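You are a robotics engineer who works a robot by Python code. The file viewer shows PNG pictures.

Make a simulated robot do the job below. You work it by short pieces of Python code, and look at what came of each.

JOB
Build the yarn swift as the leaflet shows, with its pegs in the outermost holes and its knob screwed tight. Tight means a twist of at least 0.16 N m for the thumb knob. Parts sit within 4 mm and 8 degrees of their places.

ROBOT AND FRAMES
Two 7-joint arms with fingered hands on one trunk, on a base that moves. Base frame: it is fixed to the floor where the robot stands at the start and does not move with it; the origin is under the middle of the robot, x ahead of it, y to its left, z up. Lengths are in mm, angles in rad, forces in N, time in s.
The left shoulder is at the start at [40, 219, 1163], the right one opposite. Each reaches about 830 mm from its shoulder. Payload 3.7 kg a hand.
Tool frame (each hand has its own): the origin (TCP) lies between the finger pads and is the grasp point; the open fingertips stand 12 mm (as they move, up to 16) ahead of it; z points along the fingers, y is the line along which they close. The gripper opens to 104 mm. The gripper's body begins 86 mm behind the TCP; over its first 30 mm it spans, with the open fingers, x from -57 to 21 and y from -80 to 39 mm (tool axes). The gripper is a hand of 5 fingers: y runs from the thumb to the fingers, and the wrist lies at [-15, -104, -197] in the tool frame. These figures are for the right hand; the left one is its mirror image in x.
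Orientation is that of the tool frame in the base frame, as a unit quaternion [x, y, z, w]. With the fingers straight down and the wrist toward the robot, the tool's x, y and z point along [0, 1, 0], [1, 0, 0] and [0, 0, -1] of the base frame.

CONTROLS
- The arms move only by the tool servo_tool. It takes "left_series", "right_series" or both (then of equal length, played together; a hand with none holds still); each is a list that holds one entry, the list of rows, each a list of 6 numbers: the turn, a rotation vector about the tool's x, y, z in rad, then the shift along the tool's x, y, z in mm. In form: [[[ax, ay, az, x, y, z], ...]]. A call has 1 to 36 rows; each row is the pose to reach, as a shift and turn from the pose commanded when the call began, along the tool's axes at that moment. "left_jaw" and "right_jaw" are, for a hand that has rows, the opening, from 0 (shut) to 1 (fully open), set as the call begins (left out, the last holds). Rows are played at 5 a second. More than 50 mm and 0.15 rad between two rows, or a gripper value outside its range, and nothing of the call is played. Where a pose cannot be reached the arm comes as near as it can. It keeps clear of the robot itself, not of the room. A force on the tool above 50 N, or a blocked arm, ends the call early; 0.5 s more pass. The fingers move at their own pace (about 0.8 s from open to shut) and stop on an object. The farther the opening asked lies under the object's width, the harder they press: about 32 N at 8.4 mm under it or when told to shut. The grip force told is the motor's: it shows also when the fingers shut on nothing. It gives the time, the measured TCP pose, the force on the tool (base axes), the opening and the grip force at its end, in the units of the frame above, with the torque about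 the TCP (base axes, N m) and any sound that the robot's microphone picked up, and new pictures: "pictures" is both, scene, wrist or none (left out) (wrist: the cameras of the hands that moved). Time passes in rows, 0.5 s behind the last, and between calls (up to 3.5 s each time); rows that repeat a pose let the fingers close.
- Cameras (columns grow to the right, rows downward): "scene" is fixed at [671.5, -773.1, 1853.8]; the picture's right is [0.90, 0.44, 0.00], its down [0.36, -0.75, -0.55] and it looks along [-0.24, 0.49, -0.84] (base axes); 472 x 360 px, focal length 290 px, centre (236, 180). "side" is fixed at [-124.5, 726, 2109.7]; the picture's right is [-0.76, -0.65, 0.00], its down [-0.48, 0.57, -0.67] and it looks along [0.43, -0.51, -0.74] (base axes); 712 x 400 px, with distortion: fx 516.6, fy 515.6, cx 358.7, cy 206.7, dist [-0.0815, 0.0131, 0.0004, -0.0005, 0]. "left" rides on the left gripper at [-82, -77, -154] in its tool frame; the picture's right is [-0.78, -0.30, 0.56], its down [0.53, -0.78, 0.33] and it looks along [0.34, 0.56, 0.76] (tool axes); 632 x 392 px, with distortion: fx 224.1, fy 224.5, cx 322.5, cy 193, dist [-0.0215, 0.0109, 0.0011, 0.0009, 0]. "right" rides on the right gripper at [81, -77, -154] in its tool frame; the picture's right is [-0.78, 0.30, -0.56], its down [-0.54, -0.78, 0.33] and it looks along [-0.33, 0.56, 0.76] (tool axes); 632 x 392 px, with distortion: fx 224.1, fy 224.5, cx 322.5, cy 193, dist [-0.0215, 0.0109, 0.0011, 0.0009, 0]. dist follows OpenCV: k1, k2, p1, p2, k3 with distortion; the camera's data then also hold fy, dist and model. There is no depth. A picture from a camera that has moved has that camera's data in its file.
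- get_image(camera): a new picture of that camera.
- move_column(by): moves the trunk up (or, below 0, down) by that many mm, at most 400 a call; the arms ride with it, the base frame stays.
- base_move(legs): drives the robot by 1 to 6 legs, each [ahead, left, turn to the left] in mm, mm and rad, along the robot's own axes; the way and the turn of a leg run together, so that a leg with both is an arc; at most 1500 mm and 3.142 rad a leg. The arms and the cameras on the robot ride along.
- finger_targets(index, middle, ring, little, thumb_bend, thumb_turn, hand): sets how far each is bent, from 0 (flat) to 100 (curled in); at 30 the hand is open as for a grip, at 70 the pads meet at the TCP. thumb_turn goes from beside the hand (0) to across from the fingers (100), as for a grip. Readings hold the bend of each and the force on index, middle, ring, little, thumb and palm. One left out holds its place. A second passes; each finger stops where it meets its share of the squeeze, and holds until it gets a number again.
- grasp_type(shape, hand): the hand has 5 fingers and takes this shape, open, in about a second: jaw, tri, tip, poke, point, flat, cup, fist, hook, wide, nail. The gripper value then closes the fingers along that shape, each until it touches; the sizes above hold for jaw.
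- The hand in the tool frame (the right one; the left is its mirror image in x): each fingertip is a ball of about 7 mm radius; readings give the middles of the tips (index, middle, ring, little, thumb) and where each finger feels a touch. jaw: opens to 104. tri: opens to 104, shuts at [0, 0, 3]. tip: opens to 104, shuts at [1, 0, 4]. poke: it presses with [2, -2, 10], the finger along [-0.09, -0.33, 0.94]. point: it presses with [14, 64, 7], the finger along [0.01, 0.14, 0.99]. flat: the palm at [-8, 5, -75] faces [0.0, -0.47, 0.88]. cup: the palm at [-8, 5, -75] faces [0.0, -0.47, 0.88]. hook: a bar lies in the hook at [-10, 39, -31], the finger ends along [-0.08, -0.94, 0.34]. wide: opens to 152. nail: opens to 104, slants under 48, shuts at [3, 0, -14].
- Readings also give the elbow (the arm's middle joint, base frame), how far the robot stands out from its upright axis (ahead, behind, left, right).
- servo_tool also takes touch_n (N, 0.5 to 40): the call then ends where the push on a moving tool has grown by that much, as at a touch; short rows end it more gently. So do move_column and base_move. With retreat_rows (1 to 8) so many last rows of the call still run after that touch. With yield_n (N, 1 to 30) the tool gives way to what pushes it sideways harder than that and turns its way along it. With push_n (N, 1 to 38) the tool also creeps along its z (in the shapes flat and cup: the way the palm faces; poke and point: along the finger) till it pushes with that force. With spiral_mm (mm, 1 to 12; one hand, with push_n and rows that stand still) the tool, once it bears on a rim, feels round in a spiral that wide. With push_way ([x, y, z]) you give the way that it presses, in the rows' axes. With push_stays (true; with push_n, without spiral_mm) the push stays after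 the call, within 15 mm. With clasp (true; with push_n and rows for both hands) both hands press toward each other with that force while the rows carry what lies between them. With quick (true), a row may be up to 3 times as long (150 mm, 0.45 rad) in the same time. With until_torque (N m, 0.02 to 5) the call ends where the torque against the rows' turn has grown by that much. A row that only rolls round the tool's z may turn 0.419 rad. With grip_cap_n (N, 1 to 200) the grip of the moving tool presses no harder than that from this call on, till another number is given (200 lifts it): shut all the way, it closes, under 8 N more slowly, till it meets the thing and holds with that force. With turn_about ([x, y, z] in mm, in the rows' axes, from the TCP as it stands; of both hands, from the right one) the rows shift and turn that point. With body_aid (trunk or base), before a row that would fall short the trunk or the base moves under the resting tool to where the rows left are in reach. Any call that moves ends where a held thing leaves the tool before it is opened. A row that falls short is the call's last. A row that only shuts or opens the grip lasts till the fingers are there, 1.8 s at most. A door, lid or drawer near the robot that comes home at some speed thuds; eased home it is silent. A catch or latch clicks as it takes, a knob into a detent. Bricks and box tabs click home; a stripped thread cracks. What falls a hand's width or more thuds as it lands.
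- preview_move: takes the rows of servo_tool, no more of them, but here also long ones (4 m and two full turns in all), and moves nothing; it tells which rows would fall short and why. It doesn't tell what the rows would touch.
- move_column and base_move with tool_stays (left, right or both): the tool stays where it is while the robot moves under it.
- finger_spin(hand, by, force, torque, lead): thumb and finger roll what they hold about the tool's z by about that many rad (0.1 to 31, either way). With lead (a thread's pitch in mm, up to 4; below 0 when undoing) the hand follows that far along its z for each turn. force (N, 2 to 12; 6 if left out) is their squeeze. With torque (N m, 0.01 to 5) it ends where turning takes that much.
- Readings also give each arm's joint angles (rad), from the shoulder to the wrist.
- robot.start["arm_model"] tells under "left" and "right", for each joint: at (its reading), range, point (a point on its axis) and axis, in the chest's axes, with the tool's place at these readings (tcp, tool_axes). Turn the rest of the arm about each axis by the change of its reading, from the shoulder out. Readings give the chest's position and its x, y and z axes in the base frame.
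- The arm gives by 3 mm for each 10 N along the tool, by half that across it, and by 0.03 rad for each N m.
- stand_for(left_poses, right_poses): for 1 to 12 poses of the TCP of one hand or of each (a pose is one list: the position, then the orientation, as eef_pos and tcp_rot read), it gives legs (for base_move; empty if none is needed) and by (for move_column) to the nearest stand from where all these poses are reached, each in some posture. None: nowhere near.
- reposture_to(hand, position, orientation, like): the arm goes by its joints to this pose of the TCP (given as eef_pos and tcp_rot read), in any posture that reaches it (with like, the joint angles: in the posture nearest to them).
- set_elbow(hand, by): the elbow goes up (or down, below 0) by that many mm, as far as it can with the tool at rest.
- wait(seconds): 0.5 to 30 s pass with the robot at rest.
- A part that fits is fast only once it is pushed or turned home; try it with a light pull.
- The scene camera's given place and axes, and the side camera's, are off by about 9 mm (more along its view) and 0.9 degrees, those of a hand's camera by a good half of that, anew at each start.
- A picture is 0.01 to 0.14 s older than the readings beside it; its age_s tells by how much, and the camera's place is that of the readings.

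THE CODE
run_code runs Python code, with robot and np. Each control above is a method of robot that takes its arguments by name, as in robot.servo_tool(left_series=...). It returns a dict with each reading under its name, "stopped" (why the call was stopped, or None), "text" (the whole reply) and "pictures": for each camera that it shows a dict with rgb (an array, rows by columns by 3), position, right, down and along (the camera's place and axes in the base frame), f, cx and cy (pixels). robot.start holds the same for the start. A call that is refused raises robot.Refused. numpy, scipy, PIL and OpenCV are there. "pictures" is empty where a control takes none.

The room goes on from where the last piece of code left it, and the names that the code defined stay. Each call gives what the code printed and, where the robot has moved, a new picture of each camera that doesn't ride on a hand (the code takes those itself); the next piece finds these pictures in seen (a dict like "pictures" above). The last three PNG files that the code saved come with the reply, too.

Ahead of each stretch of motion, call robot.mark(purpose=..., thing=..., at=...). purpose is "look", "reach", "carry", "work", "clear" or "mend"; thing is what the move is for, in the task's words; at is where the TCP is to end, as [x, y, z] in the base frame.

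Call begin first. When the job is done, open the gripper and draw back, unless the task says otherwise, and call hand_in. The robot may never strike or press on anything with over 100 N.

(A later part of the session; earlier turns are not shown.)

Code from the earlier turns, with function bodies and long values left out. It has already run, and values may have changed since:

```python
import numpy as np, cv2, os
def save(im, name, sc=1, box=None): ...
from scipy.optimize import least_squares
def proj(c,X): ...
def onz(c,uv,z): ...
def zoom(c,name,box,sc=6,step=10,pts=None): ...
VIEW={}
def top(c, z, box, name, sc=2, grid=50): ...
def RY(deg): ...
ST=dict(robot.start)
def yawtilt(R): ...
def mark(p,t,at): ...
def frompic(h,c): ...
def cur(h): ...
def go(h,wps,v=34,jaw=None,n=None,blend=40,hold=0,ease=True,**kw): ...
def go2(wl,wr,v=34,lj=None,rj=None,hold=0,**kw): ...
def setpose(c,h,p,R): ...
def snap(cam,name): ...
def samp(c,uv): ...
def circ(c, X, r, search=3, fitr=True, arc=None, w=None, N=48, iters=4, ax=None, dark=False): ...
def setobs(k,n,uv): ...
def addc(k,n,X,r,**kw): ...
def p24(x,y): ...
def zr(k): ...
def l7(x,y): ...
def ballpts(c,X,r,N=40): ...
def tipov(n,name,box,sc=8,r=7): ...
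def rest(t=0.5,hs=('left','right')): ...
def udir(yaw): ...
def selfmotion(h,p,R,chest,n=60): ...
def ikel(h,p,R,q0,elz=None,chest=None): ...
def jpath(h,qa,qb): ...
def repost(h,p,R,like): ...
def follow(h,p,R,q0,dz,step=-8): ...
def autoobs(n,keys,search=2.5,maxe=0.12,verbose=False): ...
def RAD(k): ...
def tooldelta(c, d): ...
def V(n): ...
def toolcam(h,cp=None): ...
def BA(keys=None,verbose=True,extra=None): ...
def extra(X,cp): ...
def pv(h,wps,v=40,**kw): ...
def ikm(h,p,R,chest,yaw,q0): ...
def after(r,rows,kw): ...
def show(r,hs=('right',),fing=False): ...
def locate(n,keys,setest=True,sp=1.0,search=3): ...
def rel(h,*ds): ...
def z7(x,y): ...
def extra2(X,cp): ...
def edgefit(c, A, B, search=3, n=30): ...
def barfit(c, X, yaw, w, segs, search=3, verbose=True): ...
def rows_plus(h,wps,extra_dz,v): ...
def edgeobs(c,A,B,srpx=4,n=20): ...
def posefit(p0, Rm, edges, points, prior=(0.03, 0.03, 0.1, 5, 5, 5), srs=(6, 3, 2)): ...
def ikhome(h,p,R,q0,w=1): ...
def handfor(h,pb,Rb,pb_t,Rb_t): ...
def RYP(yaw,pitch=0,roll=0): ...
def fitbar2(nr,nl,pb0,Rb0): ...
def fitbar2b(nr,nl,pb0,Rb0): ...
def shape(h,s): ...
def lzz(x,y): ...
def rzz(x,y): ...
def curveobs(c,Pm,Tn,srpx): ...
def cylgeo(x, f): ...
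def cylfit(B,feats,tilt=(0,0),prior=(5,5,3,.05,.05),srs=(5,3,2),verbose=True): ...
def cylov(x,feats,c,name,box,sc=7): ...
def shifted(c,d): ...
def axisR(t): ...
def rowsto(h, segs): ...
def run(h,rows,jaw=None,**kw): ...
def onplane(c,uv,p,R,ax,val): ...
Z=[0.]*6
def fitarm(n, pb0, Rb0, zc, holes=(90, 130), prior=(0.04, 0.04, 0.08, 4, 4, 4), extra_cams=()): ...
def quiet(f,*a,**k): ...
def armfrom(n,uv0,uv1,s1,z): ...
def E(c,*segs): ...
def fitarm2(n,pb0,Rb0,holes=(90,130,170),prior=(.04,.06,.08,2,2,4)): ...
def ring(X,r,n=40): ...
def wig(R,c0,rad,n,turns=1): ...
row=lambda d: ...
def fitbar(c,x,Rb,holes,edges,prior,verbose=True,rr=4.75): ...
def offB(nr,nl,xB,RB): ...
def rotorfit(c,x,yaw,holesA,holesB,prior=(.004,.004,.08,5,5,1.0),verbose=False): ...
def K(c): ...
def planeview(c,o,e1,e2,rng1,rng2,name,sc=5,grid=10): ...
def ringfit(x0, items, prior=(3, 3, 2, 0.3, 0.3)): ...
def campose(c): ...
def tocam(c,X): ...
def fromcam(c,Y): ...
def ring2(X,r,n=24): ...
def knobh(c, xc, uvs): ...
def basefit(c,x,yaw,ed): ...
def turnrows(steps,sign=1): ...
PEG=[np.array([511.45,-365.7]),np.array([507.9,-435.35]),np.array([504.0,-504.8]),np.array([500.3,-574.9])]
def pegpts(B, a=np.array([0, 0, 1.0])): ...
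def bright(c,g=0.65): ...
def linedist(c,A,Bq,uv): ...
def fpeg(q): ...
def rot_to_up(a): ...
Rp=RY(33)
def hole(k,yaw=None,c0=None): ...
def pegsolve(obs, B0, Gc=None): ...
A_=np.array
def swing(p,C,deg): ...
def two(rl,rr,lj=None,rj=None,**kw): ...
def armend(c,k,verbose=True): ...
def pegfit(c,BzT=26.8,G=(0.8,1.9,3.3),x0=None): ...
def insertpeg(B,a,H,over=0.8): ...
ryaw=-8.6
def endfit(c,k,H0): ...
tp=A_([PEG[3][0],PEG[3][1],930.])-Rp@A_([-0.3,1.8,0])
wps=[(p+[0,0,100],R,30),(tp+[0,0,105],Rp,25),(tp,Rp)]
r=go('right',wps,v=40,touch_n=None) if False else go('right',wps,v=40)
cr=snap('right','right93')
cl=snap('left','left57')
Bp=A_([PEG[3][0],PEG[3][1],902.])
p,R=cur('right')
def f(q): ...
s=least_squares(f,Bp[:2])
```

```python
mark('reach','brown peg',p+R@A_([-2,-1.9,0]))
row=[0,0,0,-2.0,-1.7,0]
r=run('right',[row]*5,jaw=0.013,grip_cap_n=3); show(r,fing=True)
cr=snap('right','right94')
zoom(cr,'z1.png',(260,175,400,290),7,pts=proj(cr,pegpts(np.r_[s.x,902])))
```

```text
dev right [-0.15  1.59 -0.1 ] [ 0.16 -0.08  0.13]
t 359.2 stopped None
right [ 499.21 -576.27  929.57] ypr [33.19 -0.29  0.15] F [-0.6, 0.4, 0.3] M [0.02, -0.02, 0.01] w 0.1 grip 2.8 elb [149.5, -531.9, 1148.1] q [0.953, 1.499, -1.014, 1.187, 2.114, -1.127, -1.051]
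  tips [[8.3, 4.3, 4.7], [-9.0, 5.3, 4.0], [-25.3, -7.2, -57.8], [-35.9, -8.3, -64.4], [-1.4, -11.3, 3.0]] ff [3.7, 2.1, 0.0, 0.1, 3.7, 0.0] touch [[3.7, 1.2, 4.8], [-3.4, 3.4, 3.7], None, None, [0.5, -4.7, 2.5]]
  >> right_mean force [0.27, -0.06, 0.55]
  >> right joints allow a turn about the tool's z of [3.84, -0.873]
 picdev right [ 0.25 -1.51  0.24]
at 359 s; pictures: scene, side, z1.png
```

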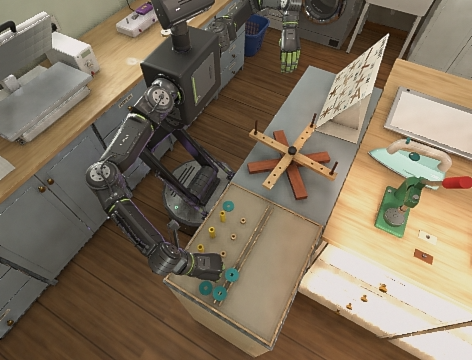

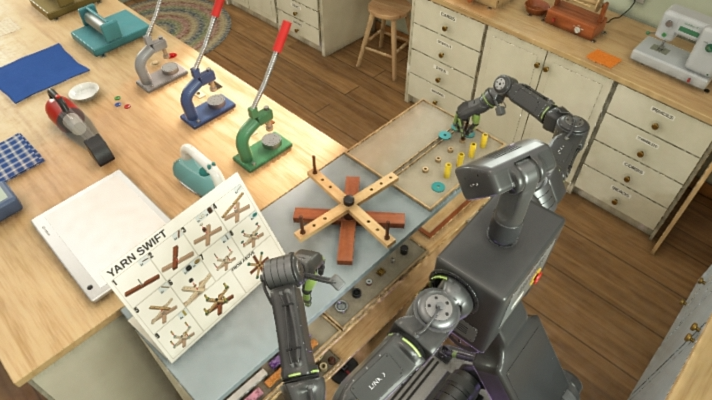

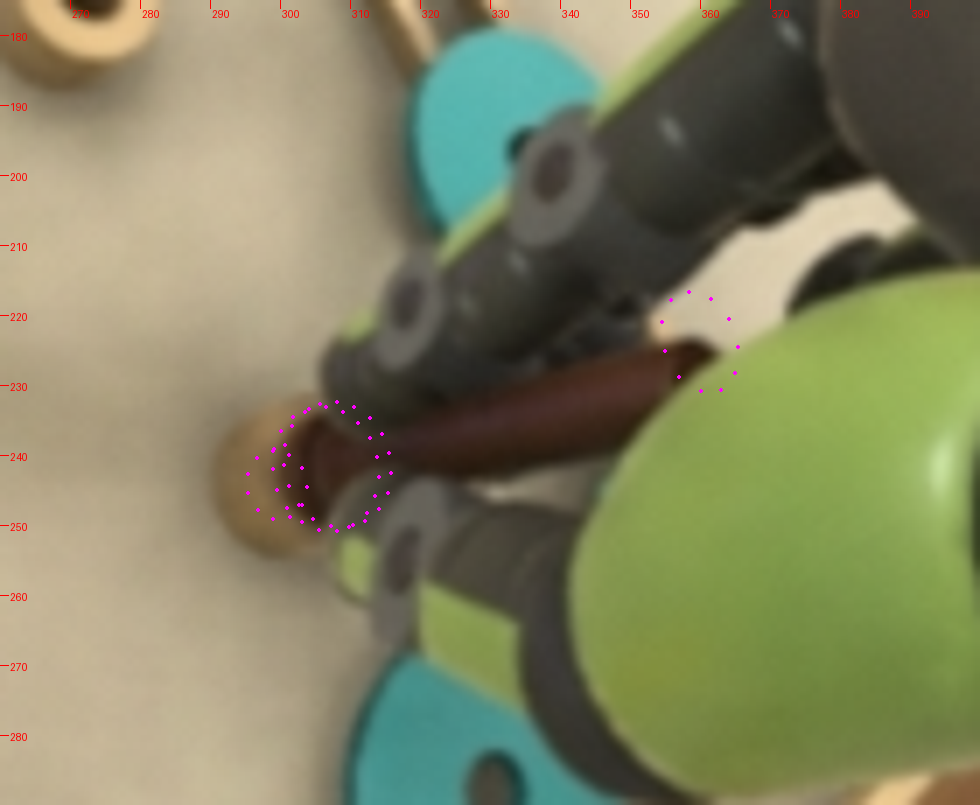

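```python
p,R=cur('right')
H=hole('A-'); print(H)
tp=H+[0,0,6]-Rp@A_([-0.3,0,40.0])
mark('carry','brown peg',tp)
r=run('right',[[0,0,0,0,0,-d] for d in (3,9,17,25)]); show(r,fing=True)
cr=snap('right','right95')
zoom(cr,'z1.png',(260,175,400,290),7)
p,R=cur('right')
wps=[(A_([p[0],p[1],1030]),Rp,40),(A_([tp[0],tp[1],1035]),Rp,20),(tp,Rp)]
print(pv('right',wps))
```

```text
[ 544.78 -212.79  957.6 ]
 dev right [-0.69  0.32 -1.02] [ 0.16  0.05 -0.07]
t 360.3 stopped None
right [ 499.06 -576.65  954.42] ypr [33.18 -0.32  0.2 ] F [-0.6, 0.2, 0.9] M [-0.01, -0.01, -0.01] w 0.6 grip 3.5 elb [147.7, -533.9, 1151.1] q [0.995, 1.506, -0.977, 1.194, 2.072, -1.19, -1.007]
  tips [[8.3, 4.3, 4.7], [-8.4, 6.1, 3.5], [-24.9, -5.3, -59.7], [-36.1, -7.0, -66.2], [0.6, -12.5, 3.6]] ff [3.8, 2.2, 0.1, 0.1, 3.4, 0.0] touch [[4.1, 1.3, 5.6], [-4.3, 3.3, 4.0], None, None, [0.3, -5.8, 2.5]]
  >> right joints allow a turn about the tool's z of [3.665, -0.873]
 picdev right [-0.66 -1.06  0.54]
every row is in reach
at 360 s; pictures: scene, side, z1.png
```

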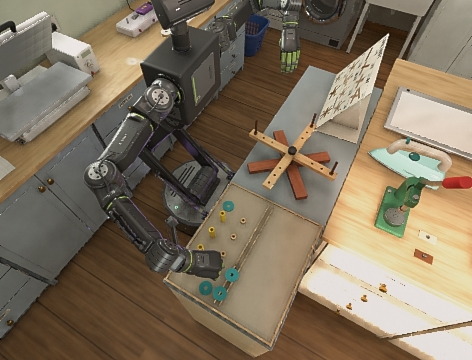

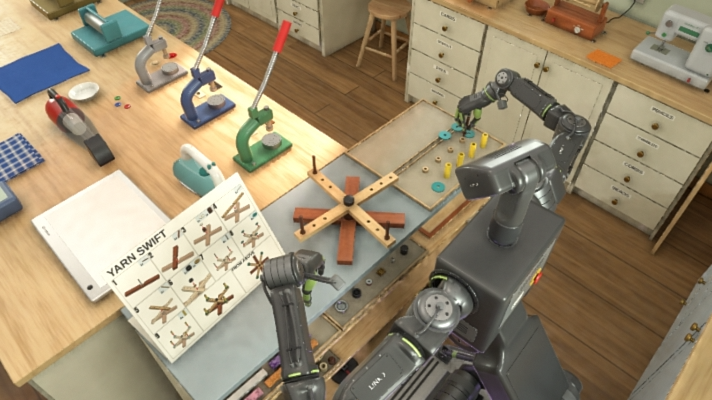

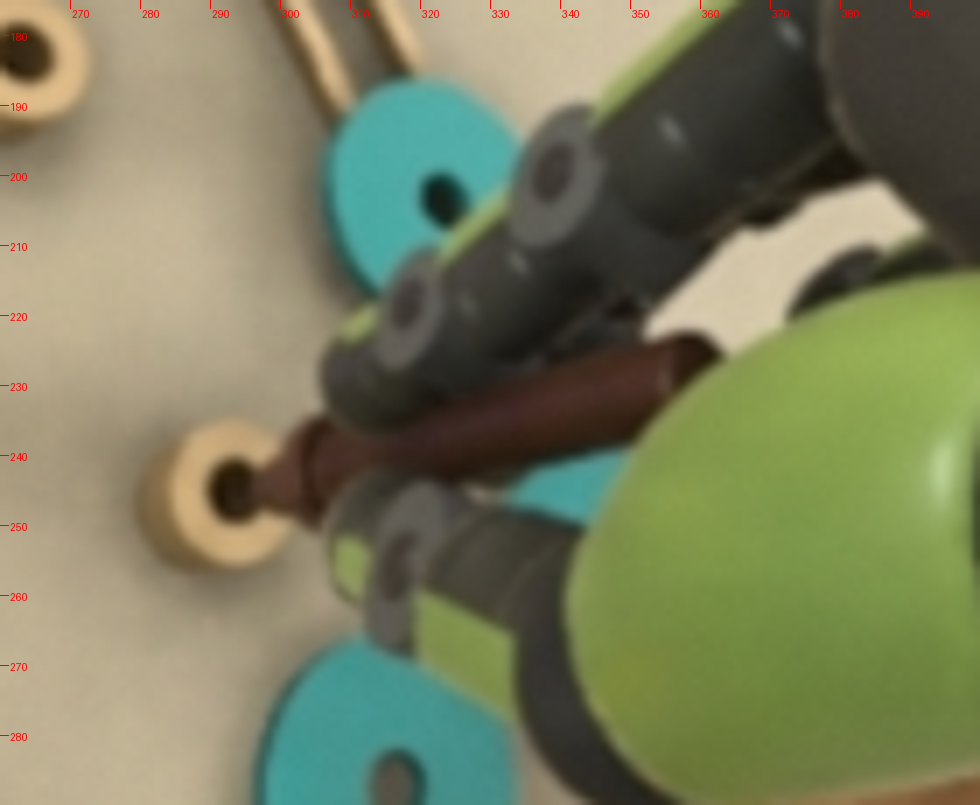

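```python
r=go('right',wps,v=34); show(r,fing=True)
cr=snap('right','right96'); cl=snap('left','left58')
Rr=RY(ryaw)
hs=[H+Rr@A_([d,0,0.]) for d in (0,40,80)]
zoom(cr,'z1.png',(220,130,390,290),6,pts=np.vstack([proj(cr,ring(h,4.8,12)) for h in hs]))
zoom(cl,'z2.png',(280,0,360,80),10,pts=np.vstack([proj(cl,ring(h,4.8,12)) for h in hs]))
```

```text
dev right [ 0.48 -0.76 -1.6 ] [-0.36  0.06 -0.39]
t 364.8 stopped None
right [ 544.86 -212.92 1002.81] ypr [32.79  0.14 -0.15] F [-0.2, -1.0, 0.0] M [0.03, 0.01, 0.0] w 0.4 grip 3.2 elb [273.4, -488.9, 1111.2] q [1.22, 1.056, -0.998, 2.007, 1.319, -1.271, 0.321]
  tips [[8.3, 4.3, 4.7], [-8.1, 5.9, 4.6], [-24.9, -5.3, -59.7], [-36.1, -7.0, -66.2], [0.6, -12.5, 3.6]] ff [3.6, 2.3, 0.0, 0.0, 3.2, 0.0] touch [[2.6, 2.5, 5.2], [-3.6, 3.7, 4.1], None, None, [0.3, -5.4, 2.1]]
  >> right joints allow a turn about the tool's z of [2.967, -3.142]
 picdev right [ 0.78 -1.81 -1.92]
 picdev left [ 0.84  1.53 -0.3 ]
at 365 s; pictures: scene, side, z1.png, z2.png
```

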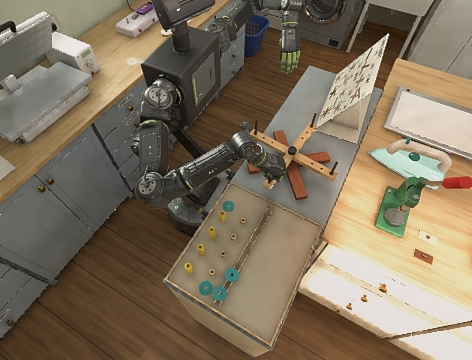

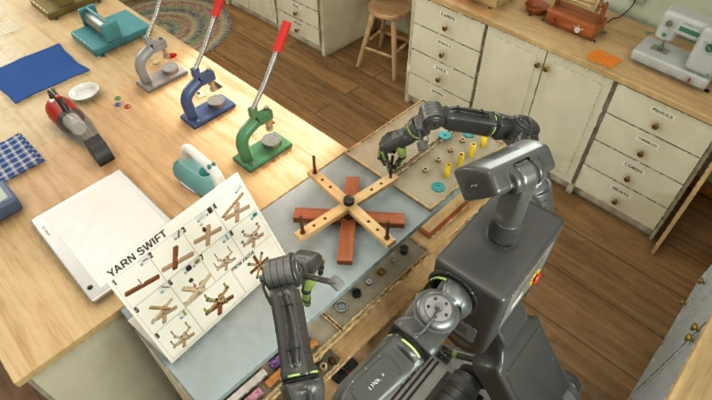

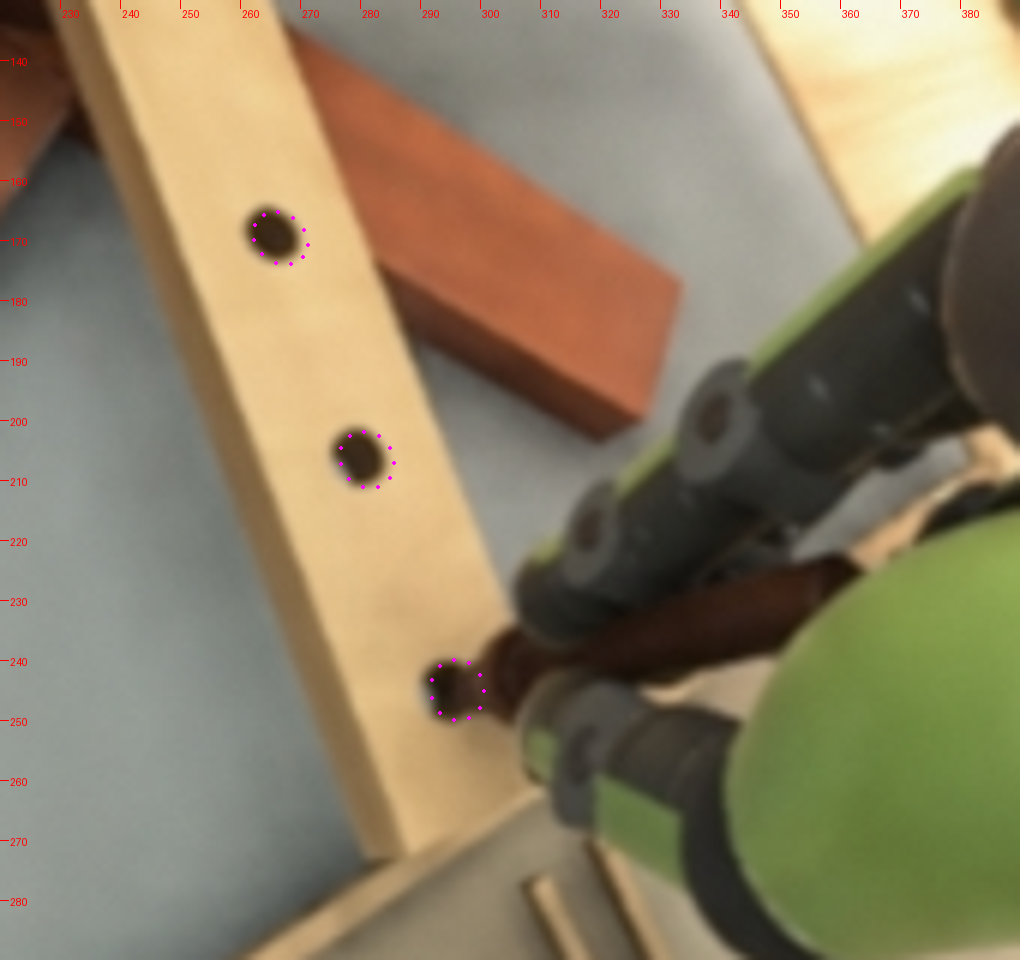

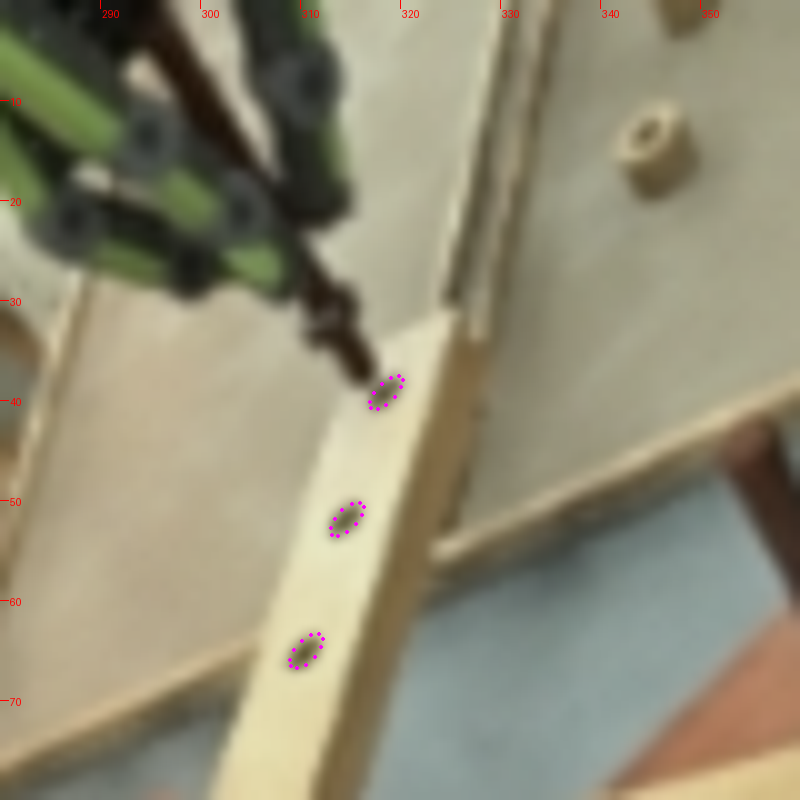

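```python
H,x_,Rb_=armend(cr,'A-'); print(H, onz(cr,A_([294.9,244.9]),H[2]))
hs=[x_+Rb_@A_([d,0,0.]) for d in (170,130,90)]
oL=np.mean([A_(u)-proj(cl,h)[0] for u,h in zip([(318.5,39.3),(314.6,52),(310.4,65.2)],hs)],axis=0); print(oL)
p,R=cur('right')
obs=[(cr,71,A_([360.0,229.0]),0.9,'p'),(cr,45,A_([335,235.8]),0.5,'l'),(cr,1.5,A_([308.0,243.0]),0.9,'p'),(cr,-13,A_([299.3,245.2]),1.0,'p'),(cl,1.5,A_([313.0,31.5])-oL,0.4,'p'),(cl,-12,A_([316.2,37.2])-oL,0.5,'p'),(cl,55,A_([298.0,6.5])-oL,0.4,'l')]
B,a,res=pegsolve(obs,p+R@A_([0,0,27.]),(p+R@A_([0,-1,3.5]),1.0))
print(B,a,res,'stub',B-13*a, R.T@(B-13*a-p))
zoom(cr,'z1.png',(260,195,390,280),8,pts=np.vstack([proj(cr,pegpts(B,a)),proj(cr,ring(H,4.8,16))]))
zoom(cl,'z2.png',(280,0,360,80),10,pts=np.vstack([proj(cl,pegpts(B,a)),proj(cl,ring(H,4.8,16))])+oL)
```

```text
e [70. 16.  0.] [160.  16.   0.] 20 -0.08 0.08
  e [ 70. -16.   0.] [160. -16.   0.] 20 0.05 0.16
  p (90, 0, 0) [ 0.02 -0.03]
  p (130, 0, 0) [-0.04  0.04]
[ 542.85 -211.81  958.61] [ 543.02 -211.77  958.61]
[-0.47  0.4 ]
[ 544.9  -214.11  976.52] [-0.03 -0.01  1.  ] [ 0.2  0.   0.2 -0.2 -0.1  1.  -0.3  0.9  0.9  0.5 -0.5 -0.2 -0.  -0.1  0.9  0.1  0.3  0. ] stub [ 545.32 -213.98  963.53] [-0.37  0.07 38.64]
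at 365 s; pictures: z1.png, z2.png
```

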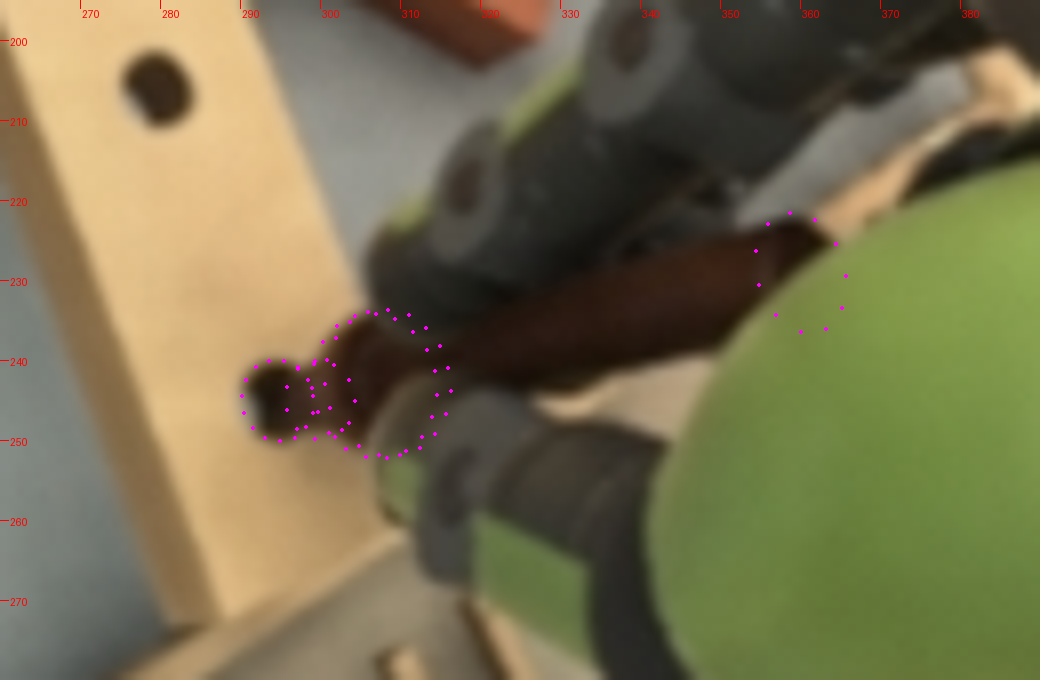

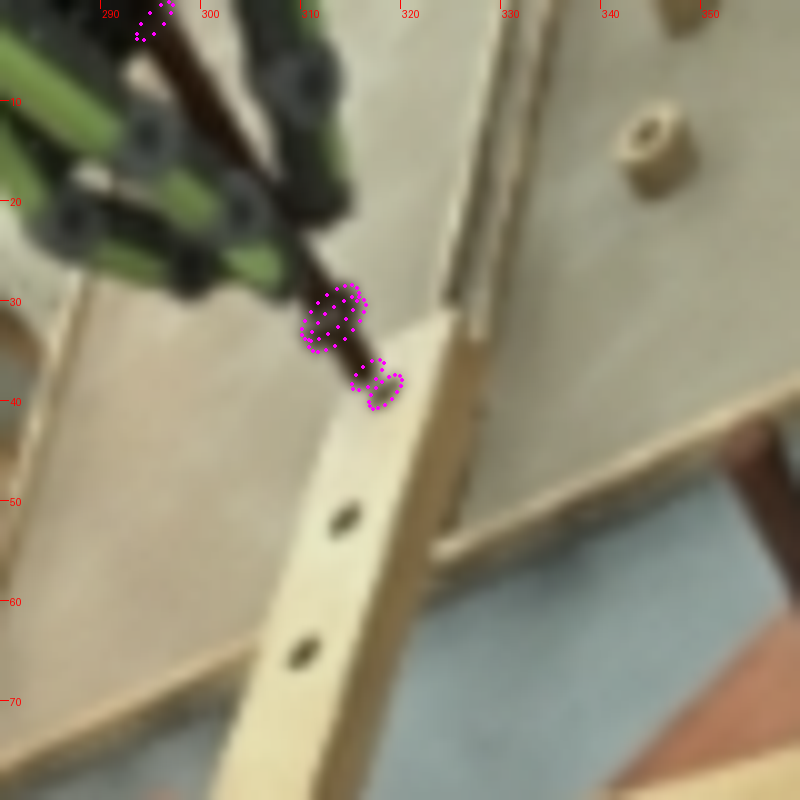

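```python
mark('carry','brown peg',(543,-211,984))
r=insertpeg(B,a,H,over=1.3); show(r,fing=True)
cr=snap('right','right97'); cl=snap('left','left59')
zoom(cr,'z1.png',(260,195,390,280),8,pts=proj(cr,pegpts(H)))
zoom(cl,'z2.png',(280,0,360,80),10,pts=proj(cl,pegpts(H))+oL)
```

```text
dev right [-0.47  1.77  0.27] [ 0.06  0.22 -0.15]
t 366.7 stopped None
right [ 543.75 -210.5   983.  ] ypr [32.72  2.12  0.37] F [-0.4, -1.6, 0.1] M [-0.03, -0.03, 0.02] w 0.0 grip 3.6 elb [278.2, -483.1, 1106.1] q [1.194, 1.037, -1.019, 1.99, 1.304, -1.269, 0.323]
  tips [[9.0, -0.1, 3.5], [-7.5, 4.7, 3.9], [-24.6, -5.8, -61.1], [-35.2, -7.0, -67.1], [-0.1, -8.6, 2.8]] ff [1.7, 2.5, 0.0, 0.0, 2.8, 0.1] touch [[3.8, 0.2, 3.1], [-3.4, 2.7, 9.7], None, None, [-0.1, -6.1, 3.4]]
  >> right joints allow a turn about the tool's z of [2.967, -3.142]
 picdev right [-0.03 -1.13  0.43]
 picdev left [ 0.74  1.15 -0.27]
at 367 s; pictures: scene, side, z1.png, z2.png
```

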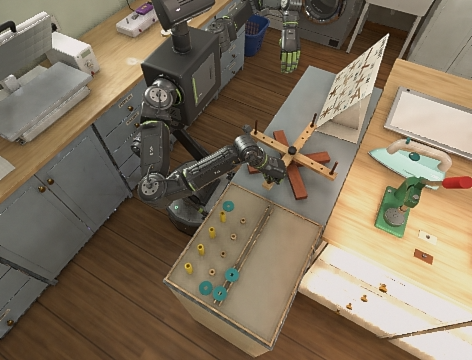

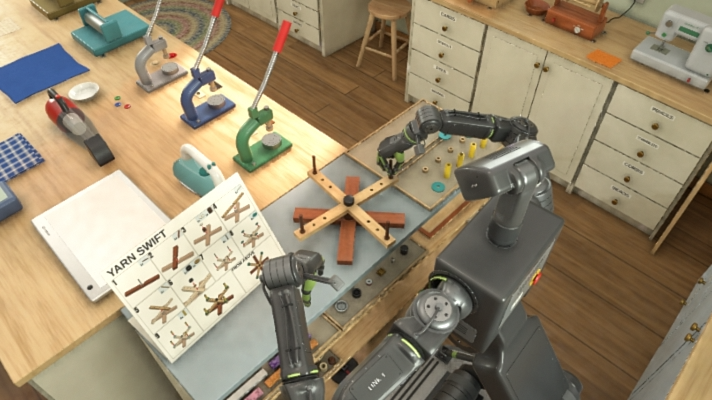

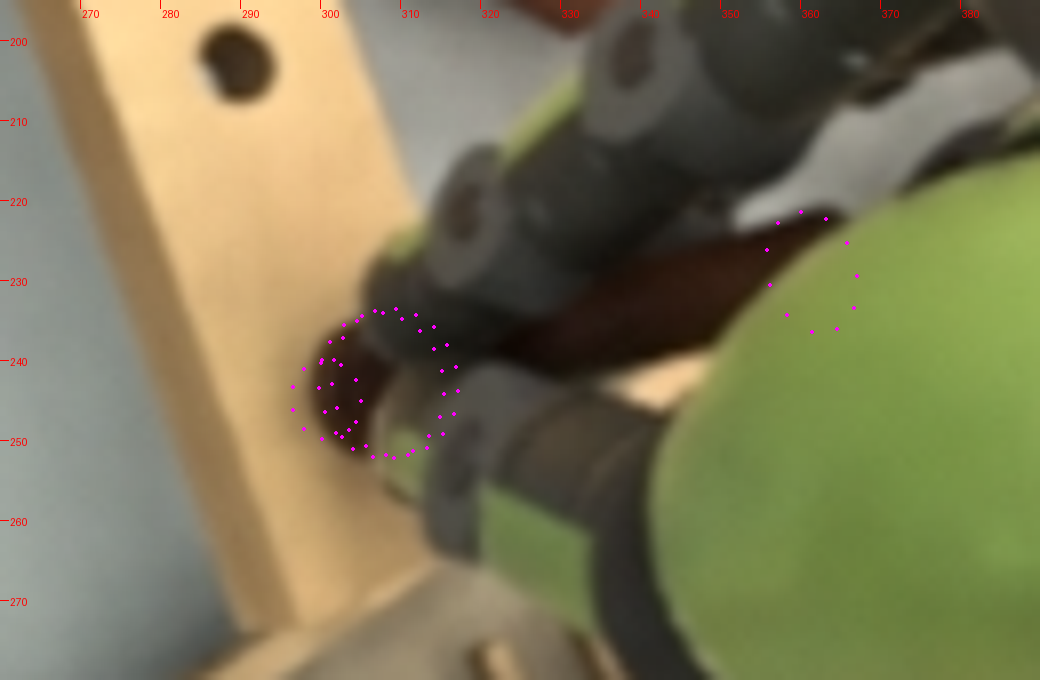

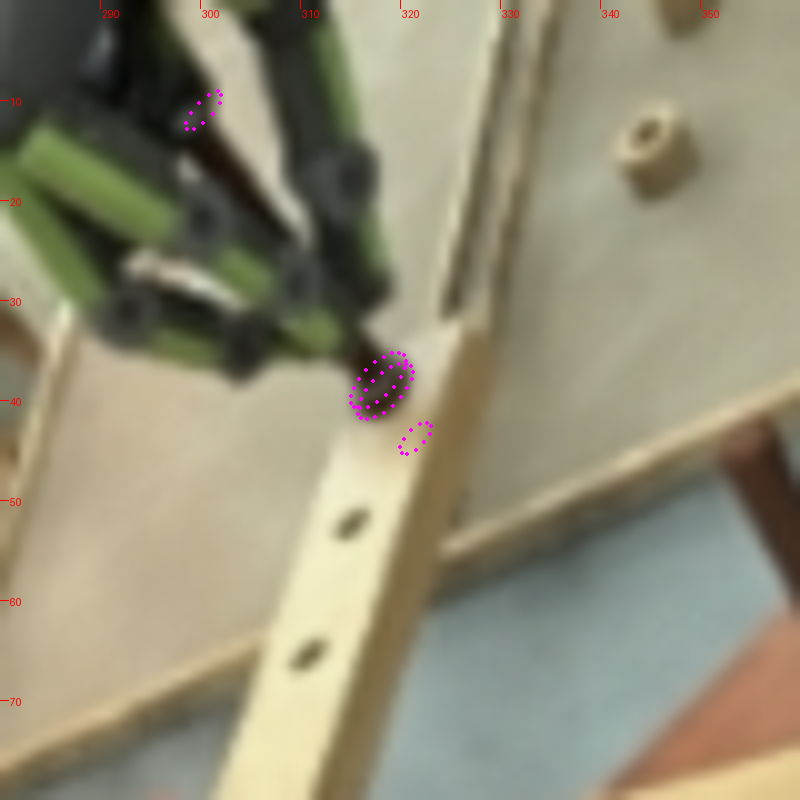

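```python
for n,(cam,c) in VIEW.items():
    if cam=='right' and 'tips' in c:
        t=c['tips']
        if t[1][2]<-30 and t[0][2]<0:
            print(n,c['tcp'][0],yawtilt(c['tcp'][1]),t[0],t[1],t[4])
c=V('right95'); top(c,899,(400,620,-690,-480),'z1.png',4,20)
c=V('right93'); top(c,899,(400,620,-690,-480),'z2.png',4,20)
```

```text
right20 [ 513.99 -472.38  974.59] [36.97 -0.01  0.04] [  1.1  31.2 -13.7] [ -9.6  -4.  -46.4] [  1.3 -32.1 -13.6]
right21 [ 513.67 -470.49  882.86] [38.9   0.1  -0.11] [  1.1  31.2 -13.7] [ -9.6  -4.  -46.4] [  1.3 -32.1 -13.6]
right22 [ 513.13 -471.32  881.94] [38.82  0.07 -0.29] [  1.9  22.3 -14.5] [ -8.7  -2.9 -57.9] [  1.6 -24.6 -13.7]
right23 [ 512.67 -472.23  985.85] [38.85  0.14 -0.22] [  1.8  21.5 -12.7] [ -8.6  -2.4 -57.5] [  1.6 -24.8 -14.7]
right24 [578.59 -49.94 970.32] [38.2  -0.12  0.15] [  3.3  22.2 -14.3] [ -8.6  -2.4 -57.5] [  2.2 -25.3 -14. ]
right25 [578.8  -50.19 947.9 ] [38.21 -0.26  5.56] [  3.3  22.2 -14.3] [ -8.6  -2.4 -57.5] [  2.2 -25.3 -14. ]
right26 [ 591.53 -105.01 1010.61] [29.78  0.02  0.16] [  1.1  31.5 -14.9] [ -8.5  -3.3 -48.4] [  0.9 -30.5 -14.1]
right46 [ 576.65 -365.52  902.89] [54.98 -0.01 -0.01] [  1.8  21.9 -15.6] [ -8.6  -4.1 -48.1] [  1.1 -26.  -15.3]
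right47 [ 578.61 -364.34  887.64] [54.99 -0.   -0.01] [  2.3  23.5 -14.4] [ -9.   -4.  -47.1] [  1.3 -25.9 -14.8]
right48 [ 578.31 -364.91  889.83] [54.98  0.09  0.02] [  3.6  13.3 -13.2] [ -8.5  -4.6 -56. ] [  3.2 -21.5 -14.3]
right49 [ 578.19 -365.18  908.8 ] [54.97  0.06  0.05] [  3.6  13.3 -13.2] [ -6.9  -3.  -56.8] [  3.2 -21.5 -14.3]
right50 [576.97 -48.52 973.04] [55.    0.09 -0.01] [  3.6  13.3 -13.2] [ -6.9  -3.  -56.8] [  1.7 -22.1 -15.1]
right51 [577.36 -50.61 957.18] [54.98  0.1  -0.01] [  3.6  13.3 -13.2] [ -6.9  -3.  -56.8] [  1.5 -22.  -14.6]
right52 [576.92 -50.64 957.82] [54.99  0.11 -0.02] [  0.5  26.2 -13.1] [ -8.   -4.1 -48.8] [  0.4 -27.4 -15. ]
at 367 s; pictures: z1.png, z2.png
```

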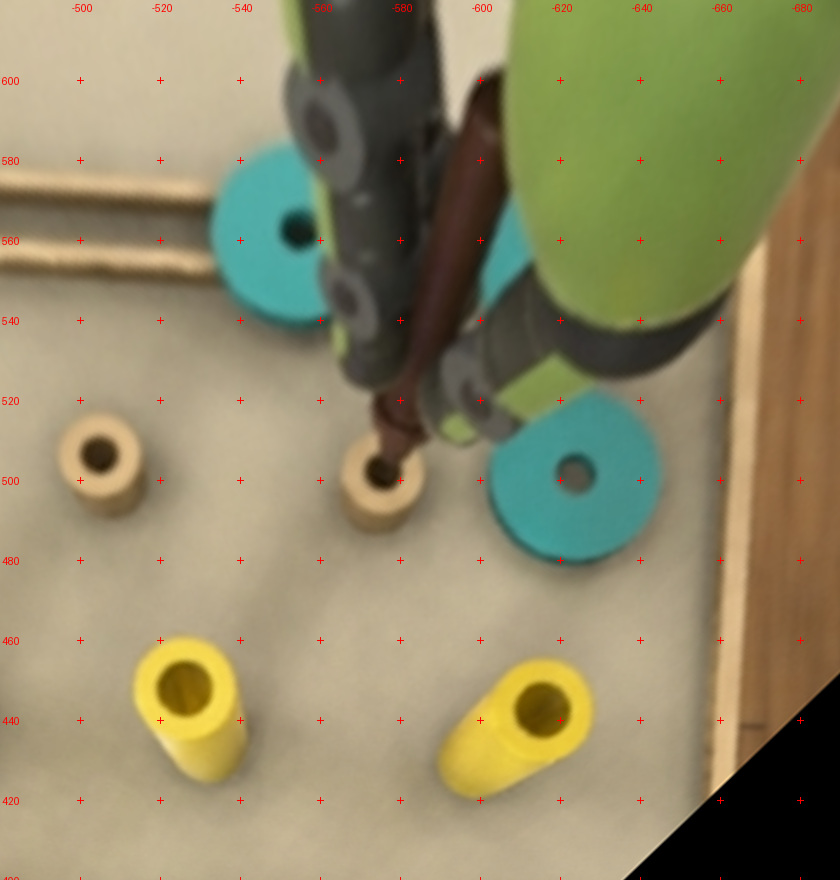

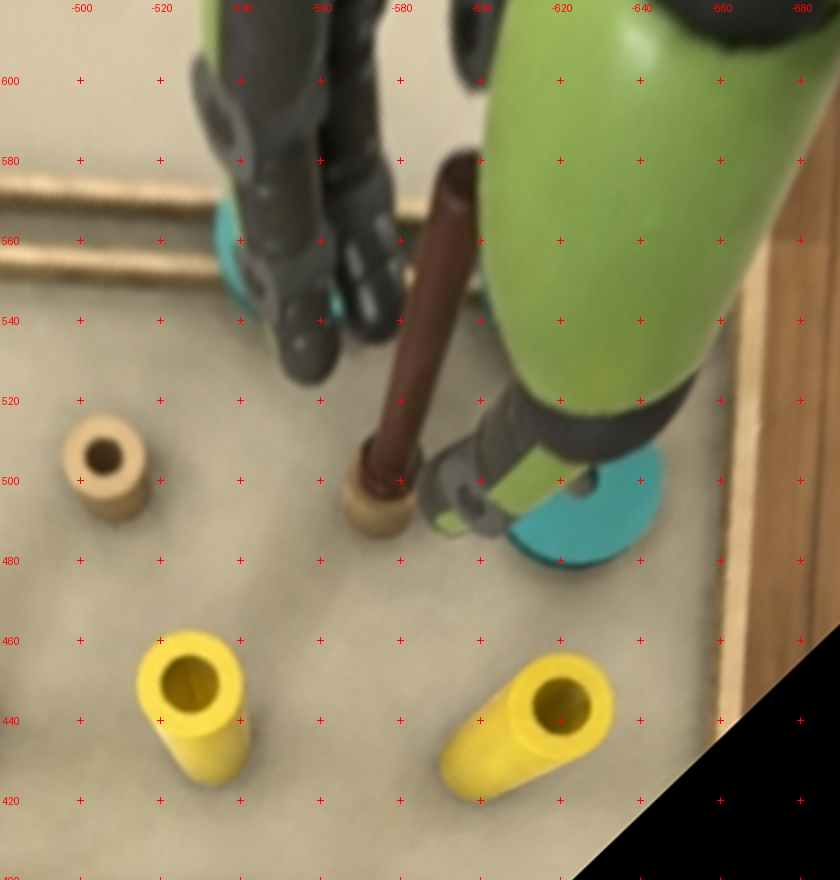

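```python
DS={1:(435.9,-332.4,891.3),2:(504,-626,891.3),3:(562,-555,899),4:(554,-623,899)}
def tealfrac(c,X,r=17):
    uv=proj(c,ring(X,r,24)); 
    if (uv<3).any() or (uv[:,0]>628).any() or (uv[:,1]>388).any(): return 0
    s=samp(c,uv[None])[0]; return np.mean((s[:,1]>s[:,0]*1.4)&(s[:,2]>s[:,0]*1.35))
for k,X in DS.items():
    print('disc',k)
    for n,(cam,c) in list(VIEW.items()):
        if cam=='right' and n.startswith('right') and n[5:].isdigit() and int(n[5:])>=60:
            c=V(n)
            if (A_(X)-c['position'])@c['along']<50: continue
            f=tealfrac(c,A_(X))
            if f>0.75 and np.linalg.norm(A_(X)-c['position'])<380:
                Y,r_,e=circ(c,X,22,4); Y2,r2,e2=circ(c,Y,5.2,2.5)
                print(' ',n,round(f,2),int(np.linalg.norm(A_(X)-c['position'])),Y,round(r_,2),round(e,2),'hole',Y2[:2],round(r2,2))
```

```text
disc 1
  right68 1.0 183 [ 437.12 -332.91  891.3 ] 22.14 0.04 hole [ 437.21 -332.87] 5.4
  right69 1.0 183 [ 436.47 -333.15  891.3 ] 22.13 0.04 hole [ 436.59 -333.12] 5.42
  right70 1.0 215 [ 435.83 -333.59  891.3 ] 22.02 0.04 hole [ 435.92 -333.65] 5.31
  right71 1.0 215 [ 435.99 -333.26  891.3 ] 22.03 0.03 hole [ 436.1  -333.23] 5.34
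  right72 1.0 195 [ 436.   -333.03  891.3 ] 21.99 0.04 hole [ 436.15 -333.16] 5.35
  right73 1.0 177 [ 435.62 -332.99  891.3 ] 22.01 0.06 hole [ 435.77 -333.13] 5.36
  right74 1.0 191 [ 436.97 -333.57  891.3 ] 22.14 0.04 hole [ 437.06 -333.51] 5.39
  right75 1.0 191 [ 436.74 -332.92  891.3 ] 22.12 0.04 hole [ 436.83 -332.91] 5.38
  right76 1.0 191 [ 436.73 -332.96  891.3 ] 22.12 0.03 hole [ 436.82 -332.96] 5.37
  right77 1.0 214 [ 437.46 -332.56  891.3 ] 22.13 0.05 hole [ 437.52 -332.56] 5.36
  right82 1.0 206 [ 436.88 -332.65  891.3 ] 22.08 0.05 hole [ 436.88 -332.62] 5.35
  right83 1.0 206 [ 436.93 -332.69  891.3 ] 22.09 0.05 hole [ 436.93 -332.67] 5.36
  right84 1.0 229 [ 437.52 -332.8   891.3 ] 22.14 0.05 hole [ 437.57 -332.82] 5.33
  right88 1.0 241 [ 437.18 -331.69  891.3 ] 22.25 0.04 hole [ 437.17 -331.59] 5.37
  right89 1.0 241 [ 436.99 -332.62  891.3 ] 22.18 0.05 hole [ 436.95 -332.54] 5.3
  right90 1.0 260 [ 435.93 -332.89  891.3 ] 22.13 0.05 hole [ 435.98 -332.83] 5.31
  right95 0.79 307 [ 437.17 -330.83  891.3 ] 22.08 0.12 hole [ 437.35 -330.77] 5.26
disc 2
  right88 1.0 261 [ 506.37 -628.66  891.3 ] 22.28 0.06 hole [ 506.32 -628.79] 5.27
  right89 1.0 261 [ 506.02 -628.27  891.3 ] 22.18 0.04 hole [ 505.93 -628.35] 5.21
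  right90 1.0 279 [ 505.07 -628.37  891.3 ] 22.09 0.06 hole [ 505.02 -628.46] 5.2
  right95 1.0 251 [ 505.36 -626.52  891.3 ] 21.98 0.16 hole [ 505.7  -626.66] 5.27
disc 3
  right72 0.88 346 [ 561.07 -554.8   899.  ] 22.1 0.08 hole [ 561.53 -554.85] 4.63
  right77 0.92 335 [ 562.79 -556.28  899.  ] 22.17 0.13 hole [ 563.08 -556.74] 4.97
  right84 0.79 300 [ 563.2  -557.13  899.  ] 22.1 0.11 hole [ 564.16 -555.76] 3.59
disc 4
at 367 s; pictures: none, as the robot has not moved
```

```python
top(V('right90'),896,(380,640,-690,-270),'z1.png',2.5,20)
top(V('right77'),896,(380,640,-690,-270),'z2.png',2.5,20)
top(V('right96'),896,(380,640,-690,-270),'z3.png',2.5,20)
print(V('right90')['tcp'][0],V('right77')['tcp'][0])
```

```text
[ 503.22 -506.19  953.53] [ 510.01 -367.    952.68]
at 367 s; pictures: z1.png, z2.png, z3.png
```

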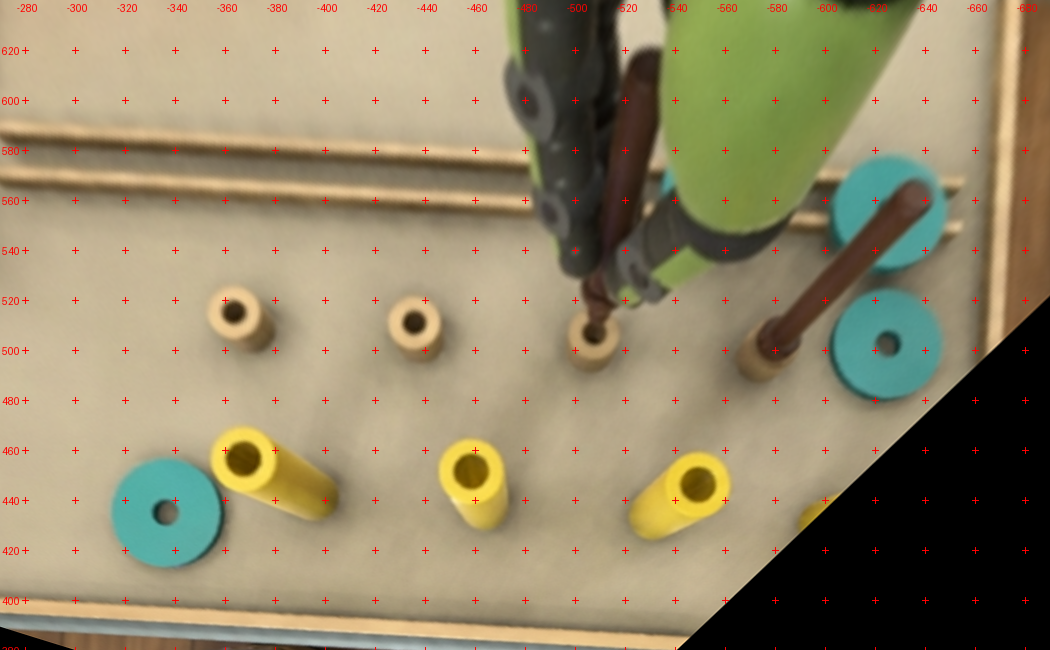

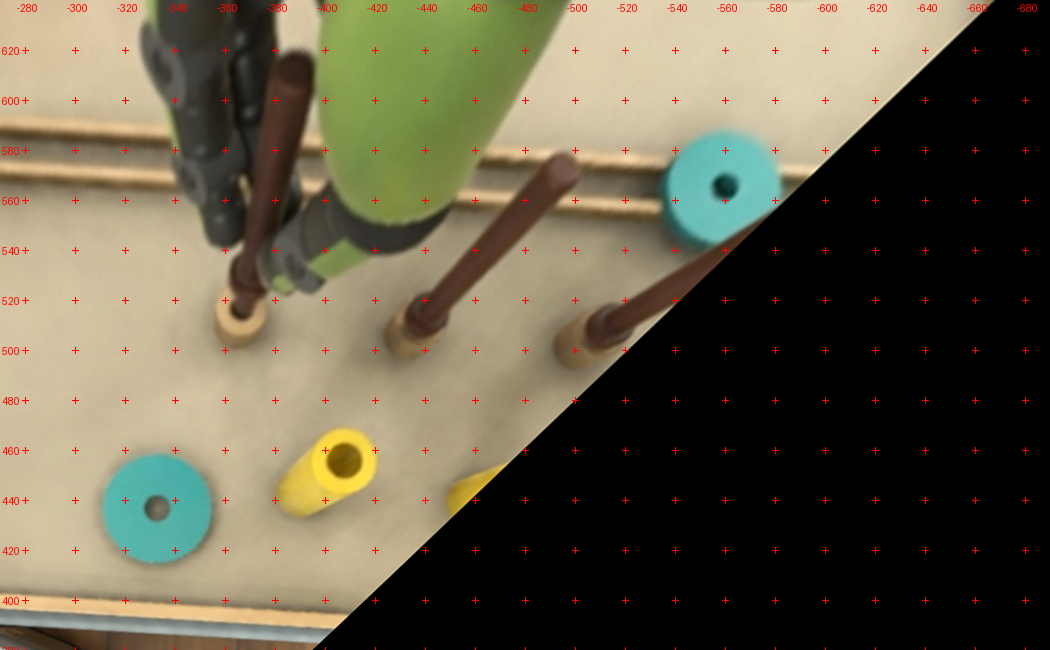

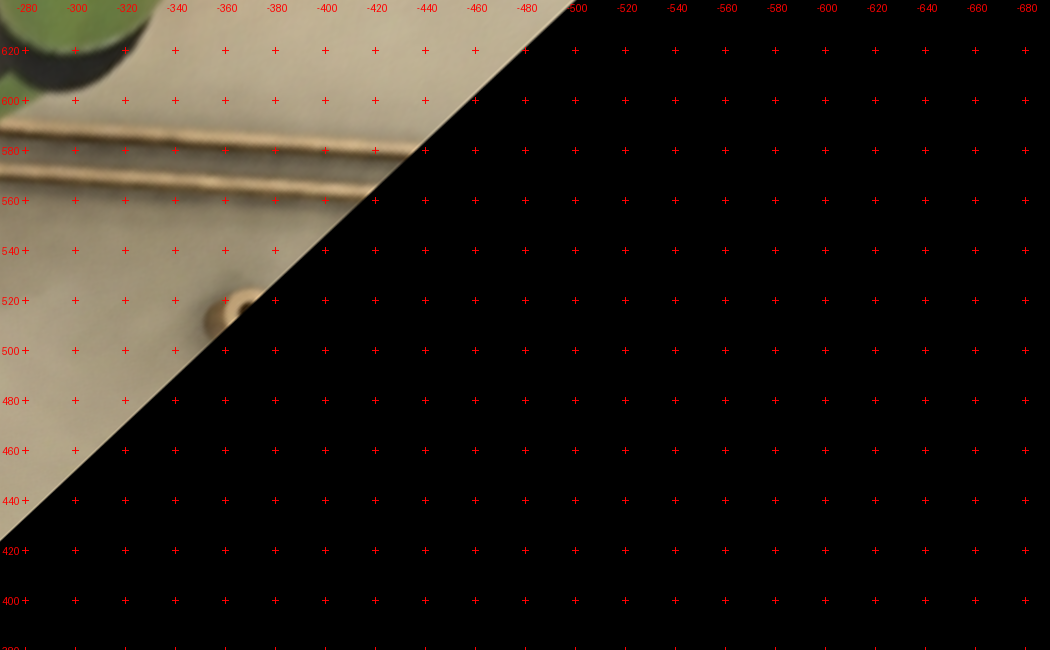

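```python
p,R=cur('right')
Rd=handfor(15) if False else RY(15)
print(yawtilt(Rd))
mid=A_([552,-400,1020.])
mark('clear','brown peg',p+[0,0,80])
r=run('right',[Z]*2,jaw=0.26)
wps=[(p+[0,0,85],R,25),(mid,RY(22))]
print(pv('right',wps)); print(pv('right',wps[:1]+[(mid,RY(22),30),(A_([562,-555,960.]),Rd,20),(A_([562,-555,889.]),Rd)]))
print(pv('right',wps[:1]+[(mid,RY(22),30),(A_([554,-623,960.]),Rd,20),(A_([554,-623,889.]),Rd)]))
```

```text
[15.  0.  0.]
 dev right [-0.14  1.94  0.21] [-0.02  0.01  0.16]
every row is in reach
every row is in reach
every row is in reach
at 368 s; pictures: scene, side
```

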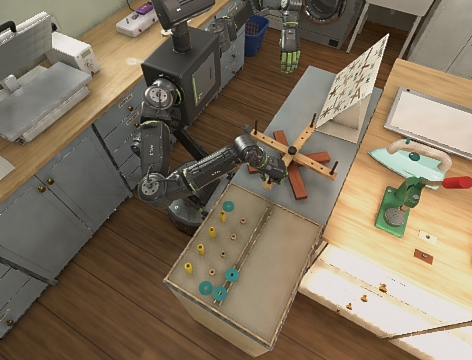

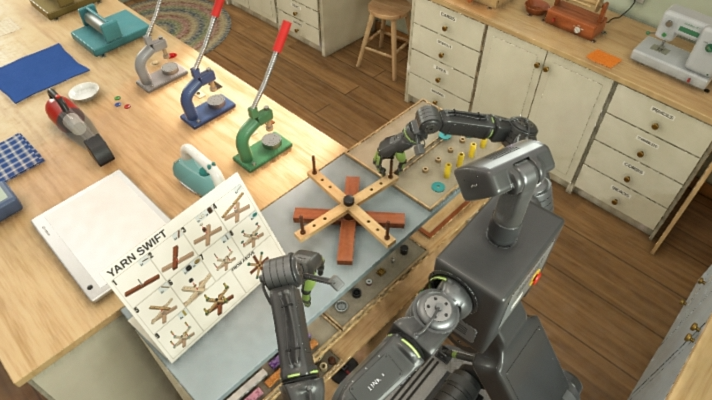

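```python
r=go('right',wps,v=36); show(r)
mark('reach','teal disc',(562,-555,905))
shape('right','nail')
cr=snap('right','right98'); cl=snap('left','left60')
save(cr,'z1.png') if True else None
zoom(cl,'z2.png',(180,0,420,140),4,pts=np.vstack([proj(cl,pegpts(hole(k))) for k in('B-','B+','A-')]))
print(ST['right_fingertips'],ST['right_width'])
```

```text
dev right [ 1.7 -0.3 -0.6] [ 0.25 -0.03  0.17]
t 371.0 stopped None
right [ 552.83 -400.15 1019.71] ypr [22.1  -0.07  0.12] F [-0.5, 0.6, -0.3] M [0.02, -0.02, 0.01] w 25.9 grip 0.1 elb [185.1, -526.7, 1138.3] q [1.143, 1.367, -0.892, 1.733, 1.566, -1.194, -0.058]
  >> right joints allow a turn about the tool's z of [3.316, -2.618]
 picdev right [ 0.6  -1.86 -0.8 ]
 picdev left [-0.79 -0.41  0.41]
[[1.2, 57.5, 2.4], [-8.6, -4.6, -45.2], [-24.4, -7.3, -55.9], [-35.7, -8.1, -61.2], [-0.5, -58.6, 1.9]] 92.9
at 372 s; pictures: scene, side, z1.png, z2.png
```

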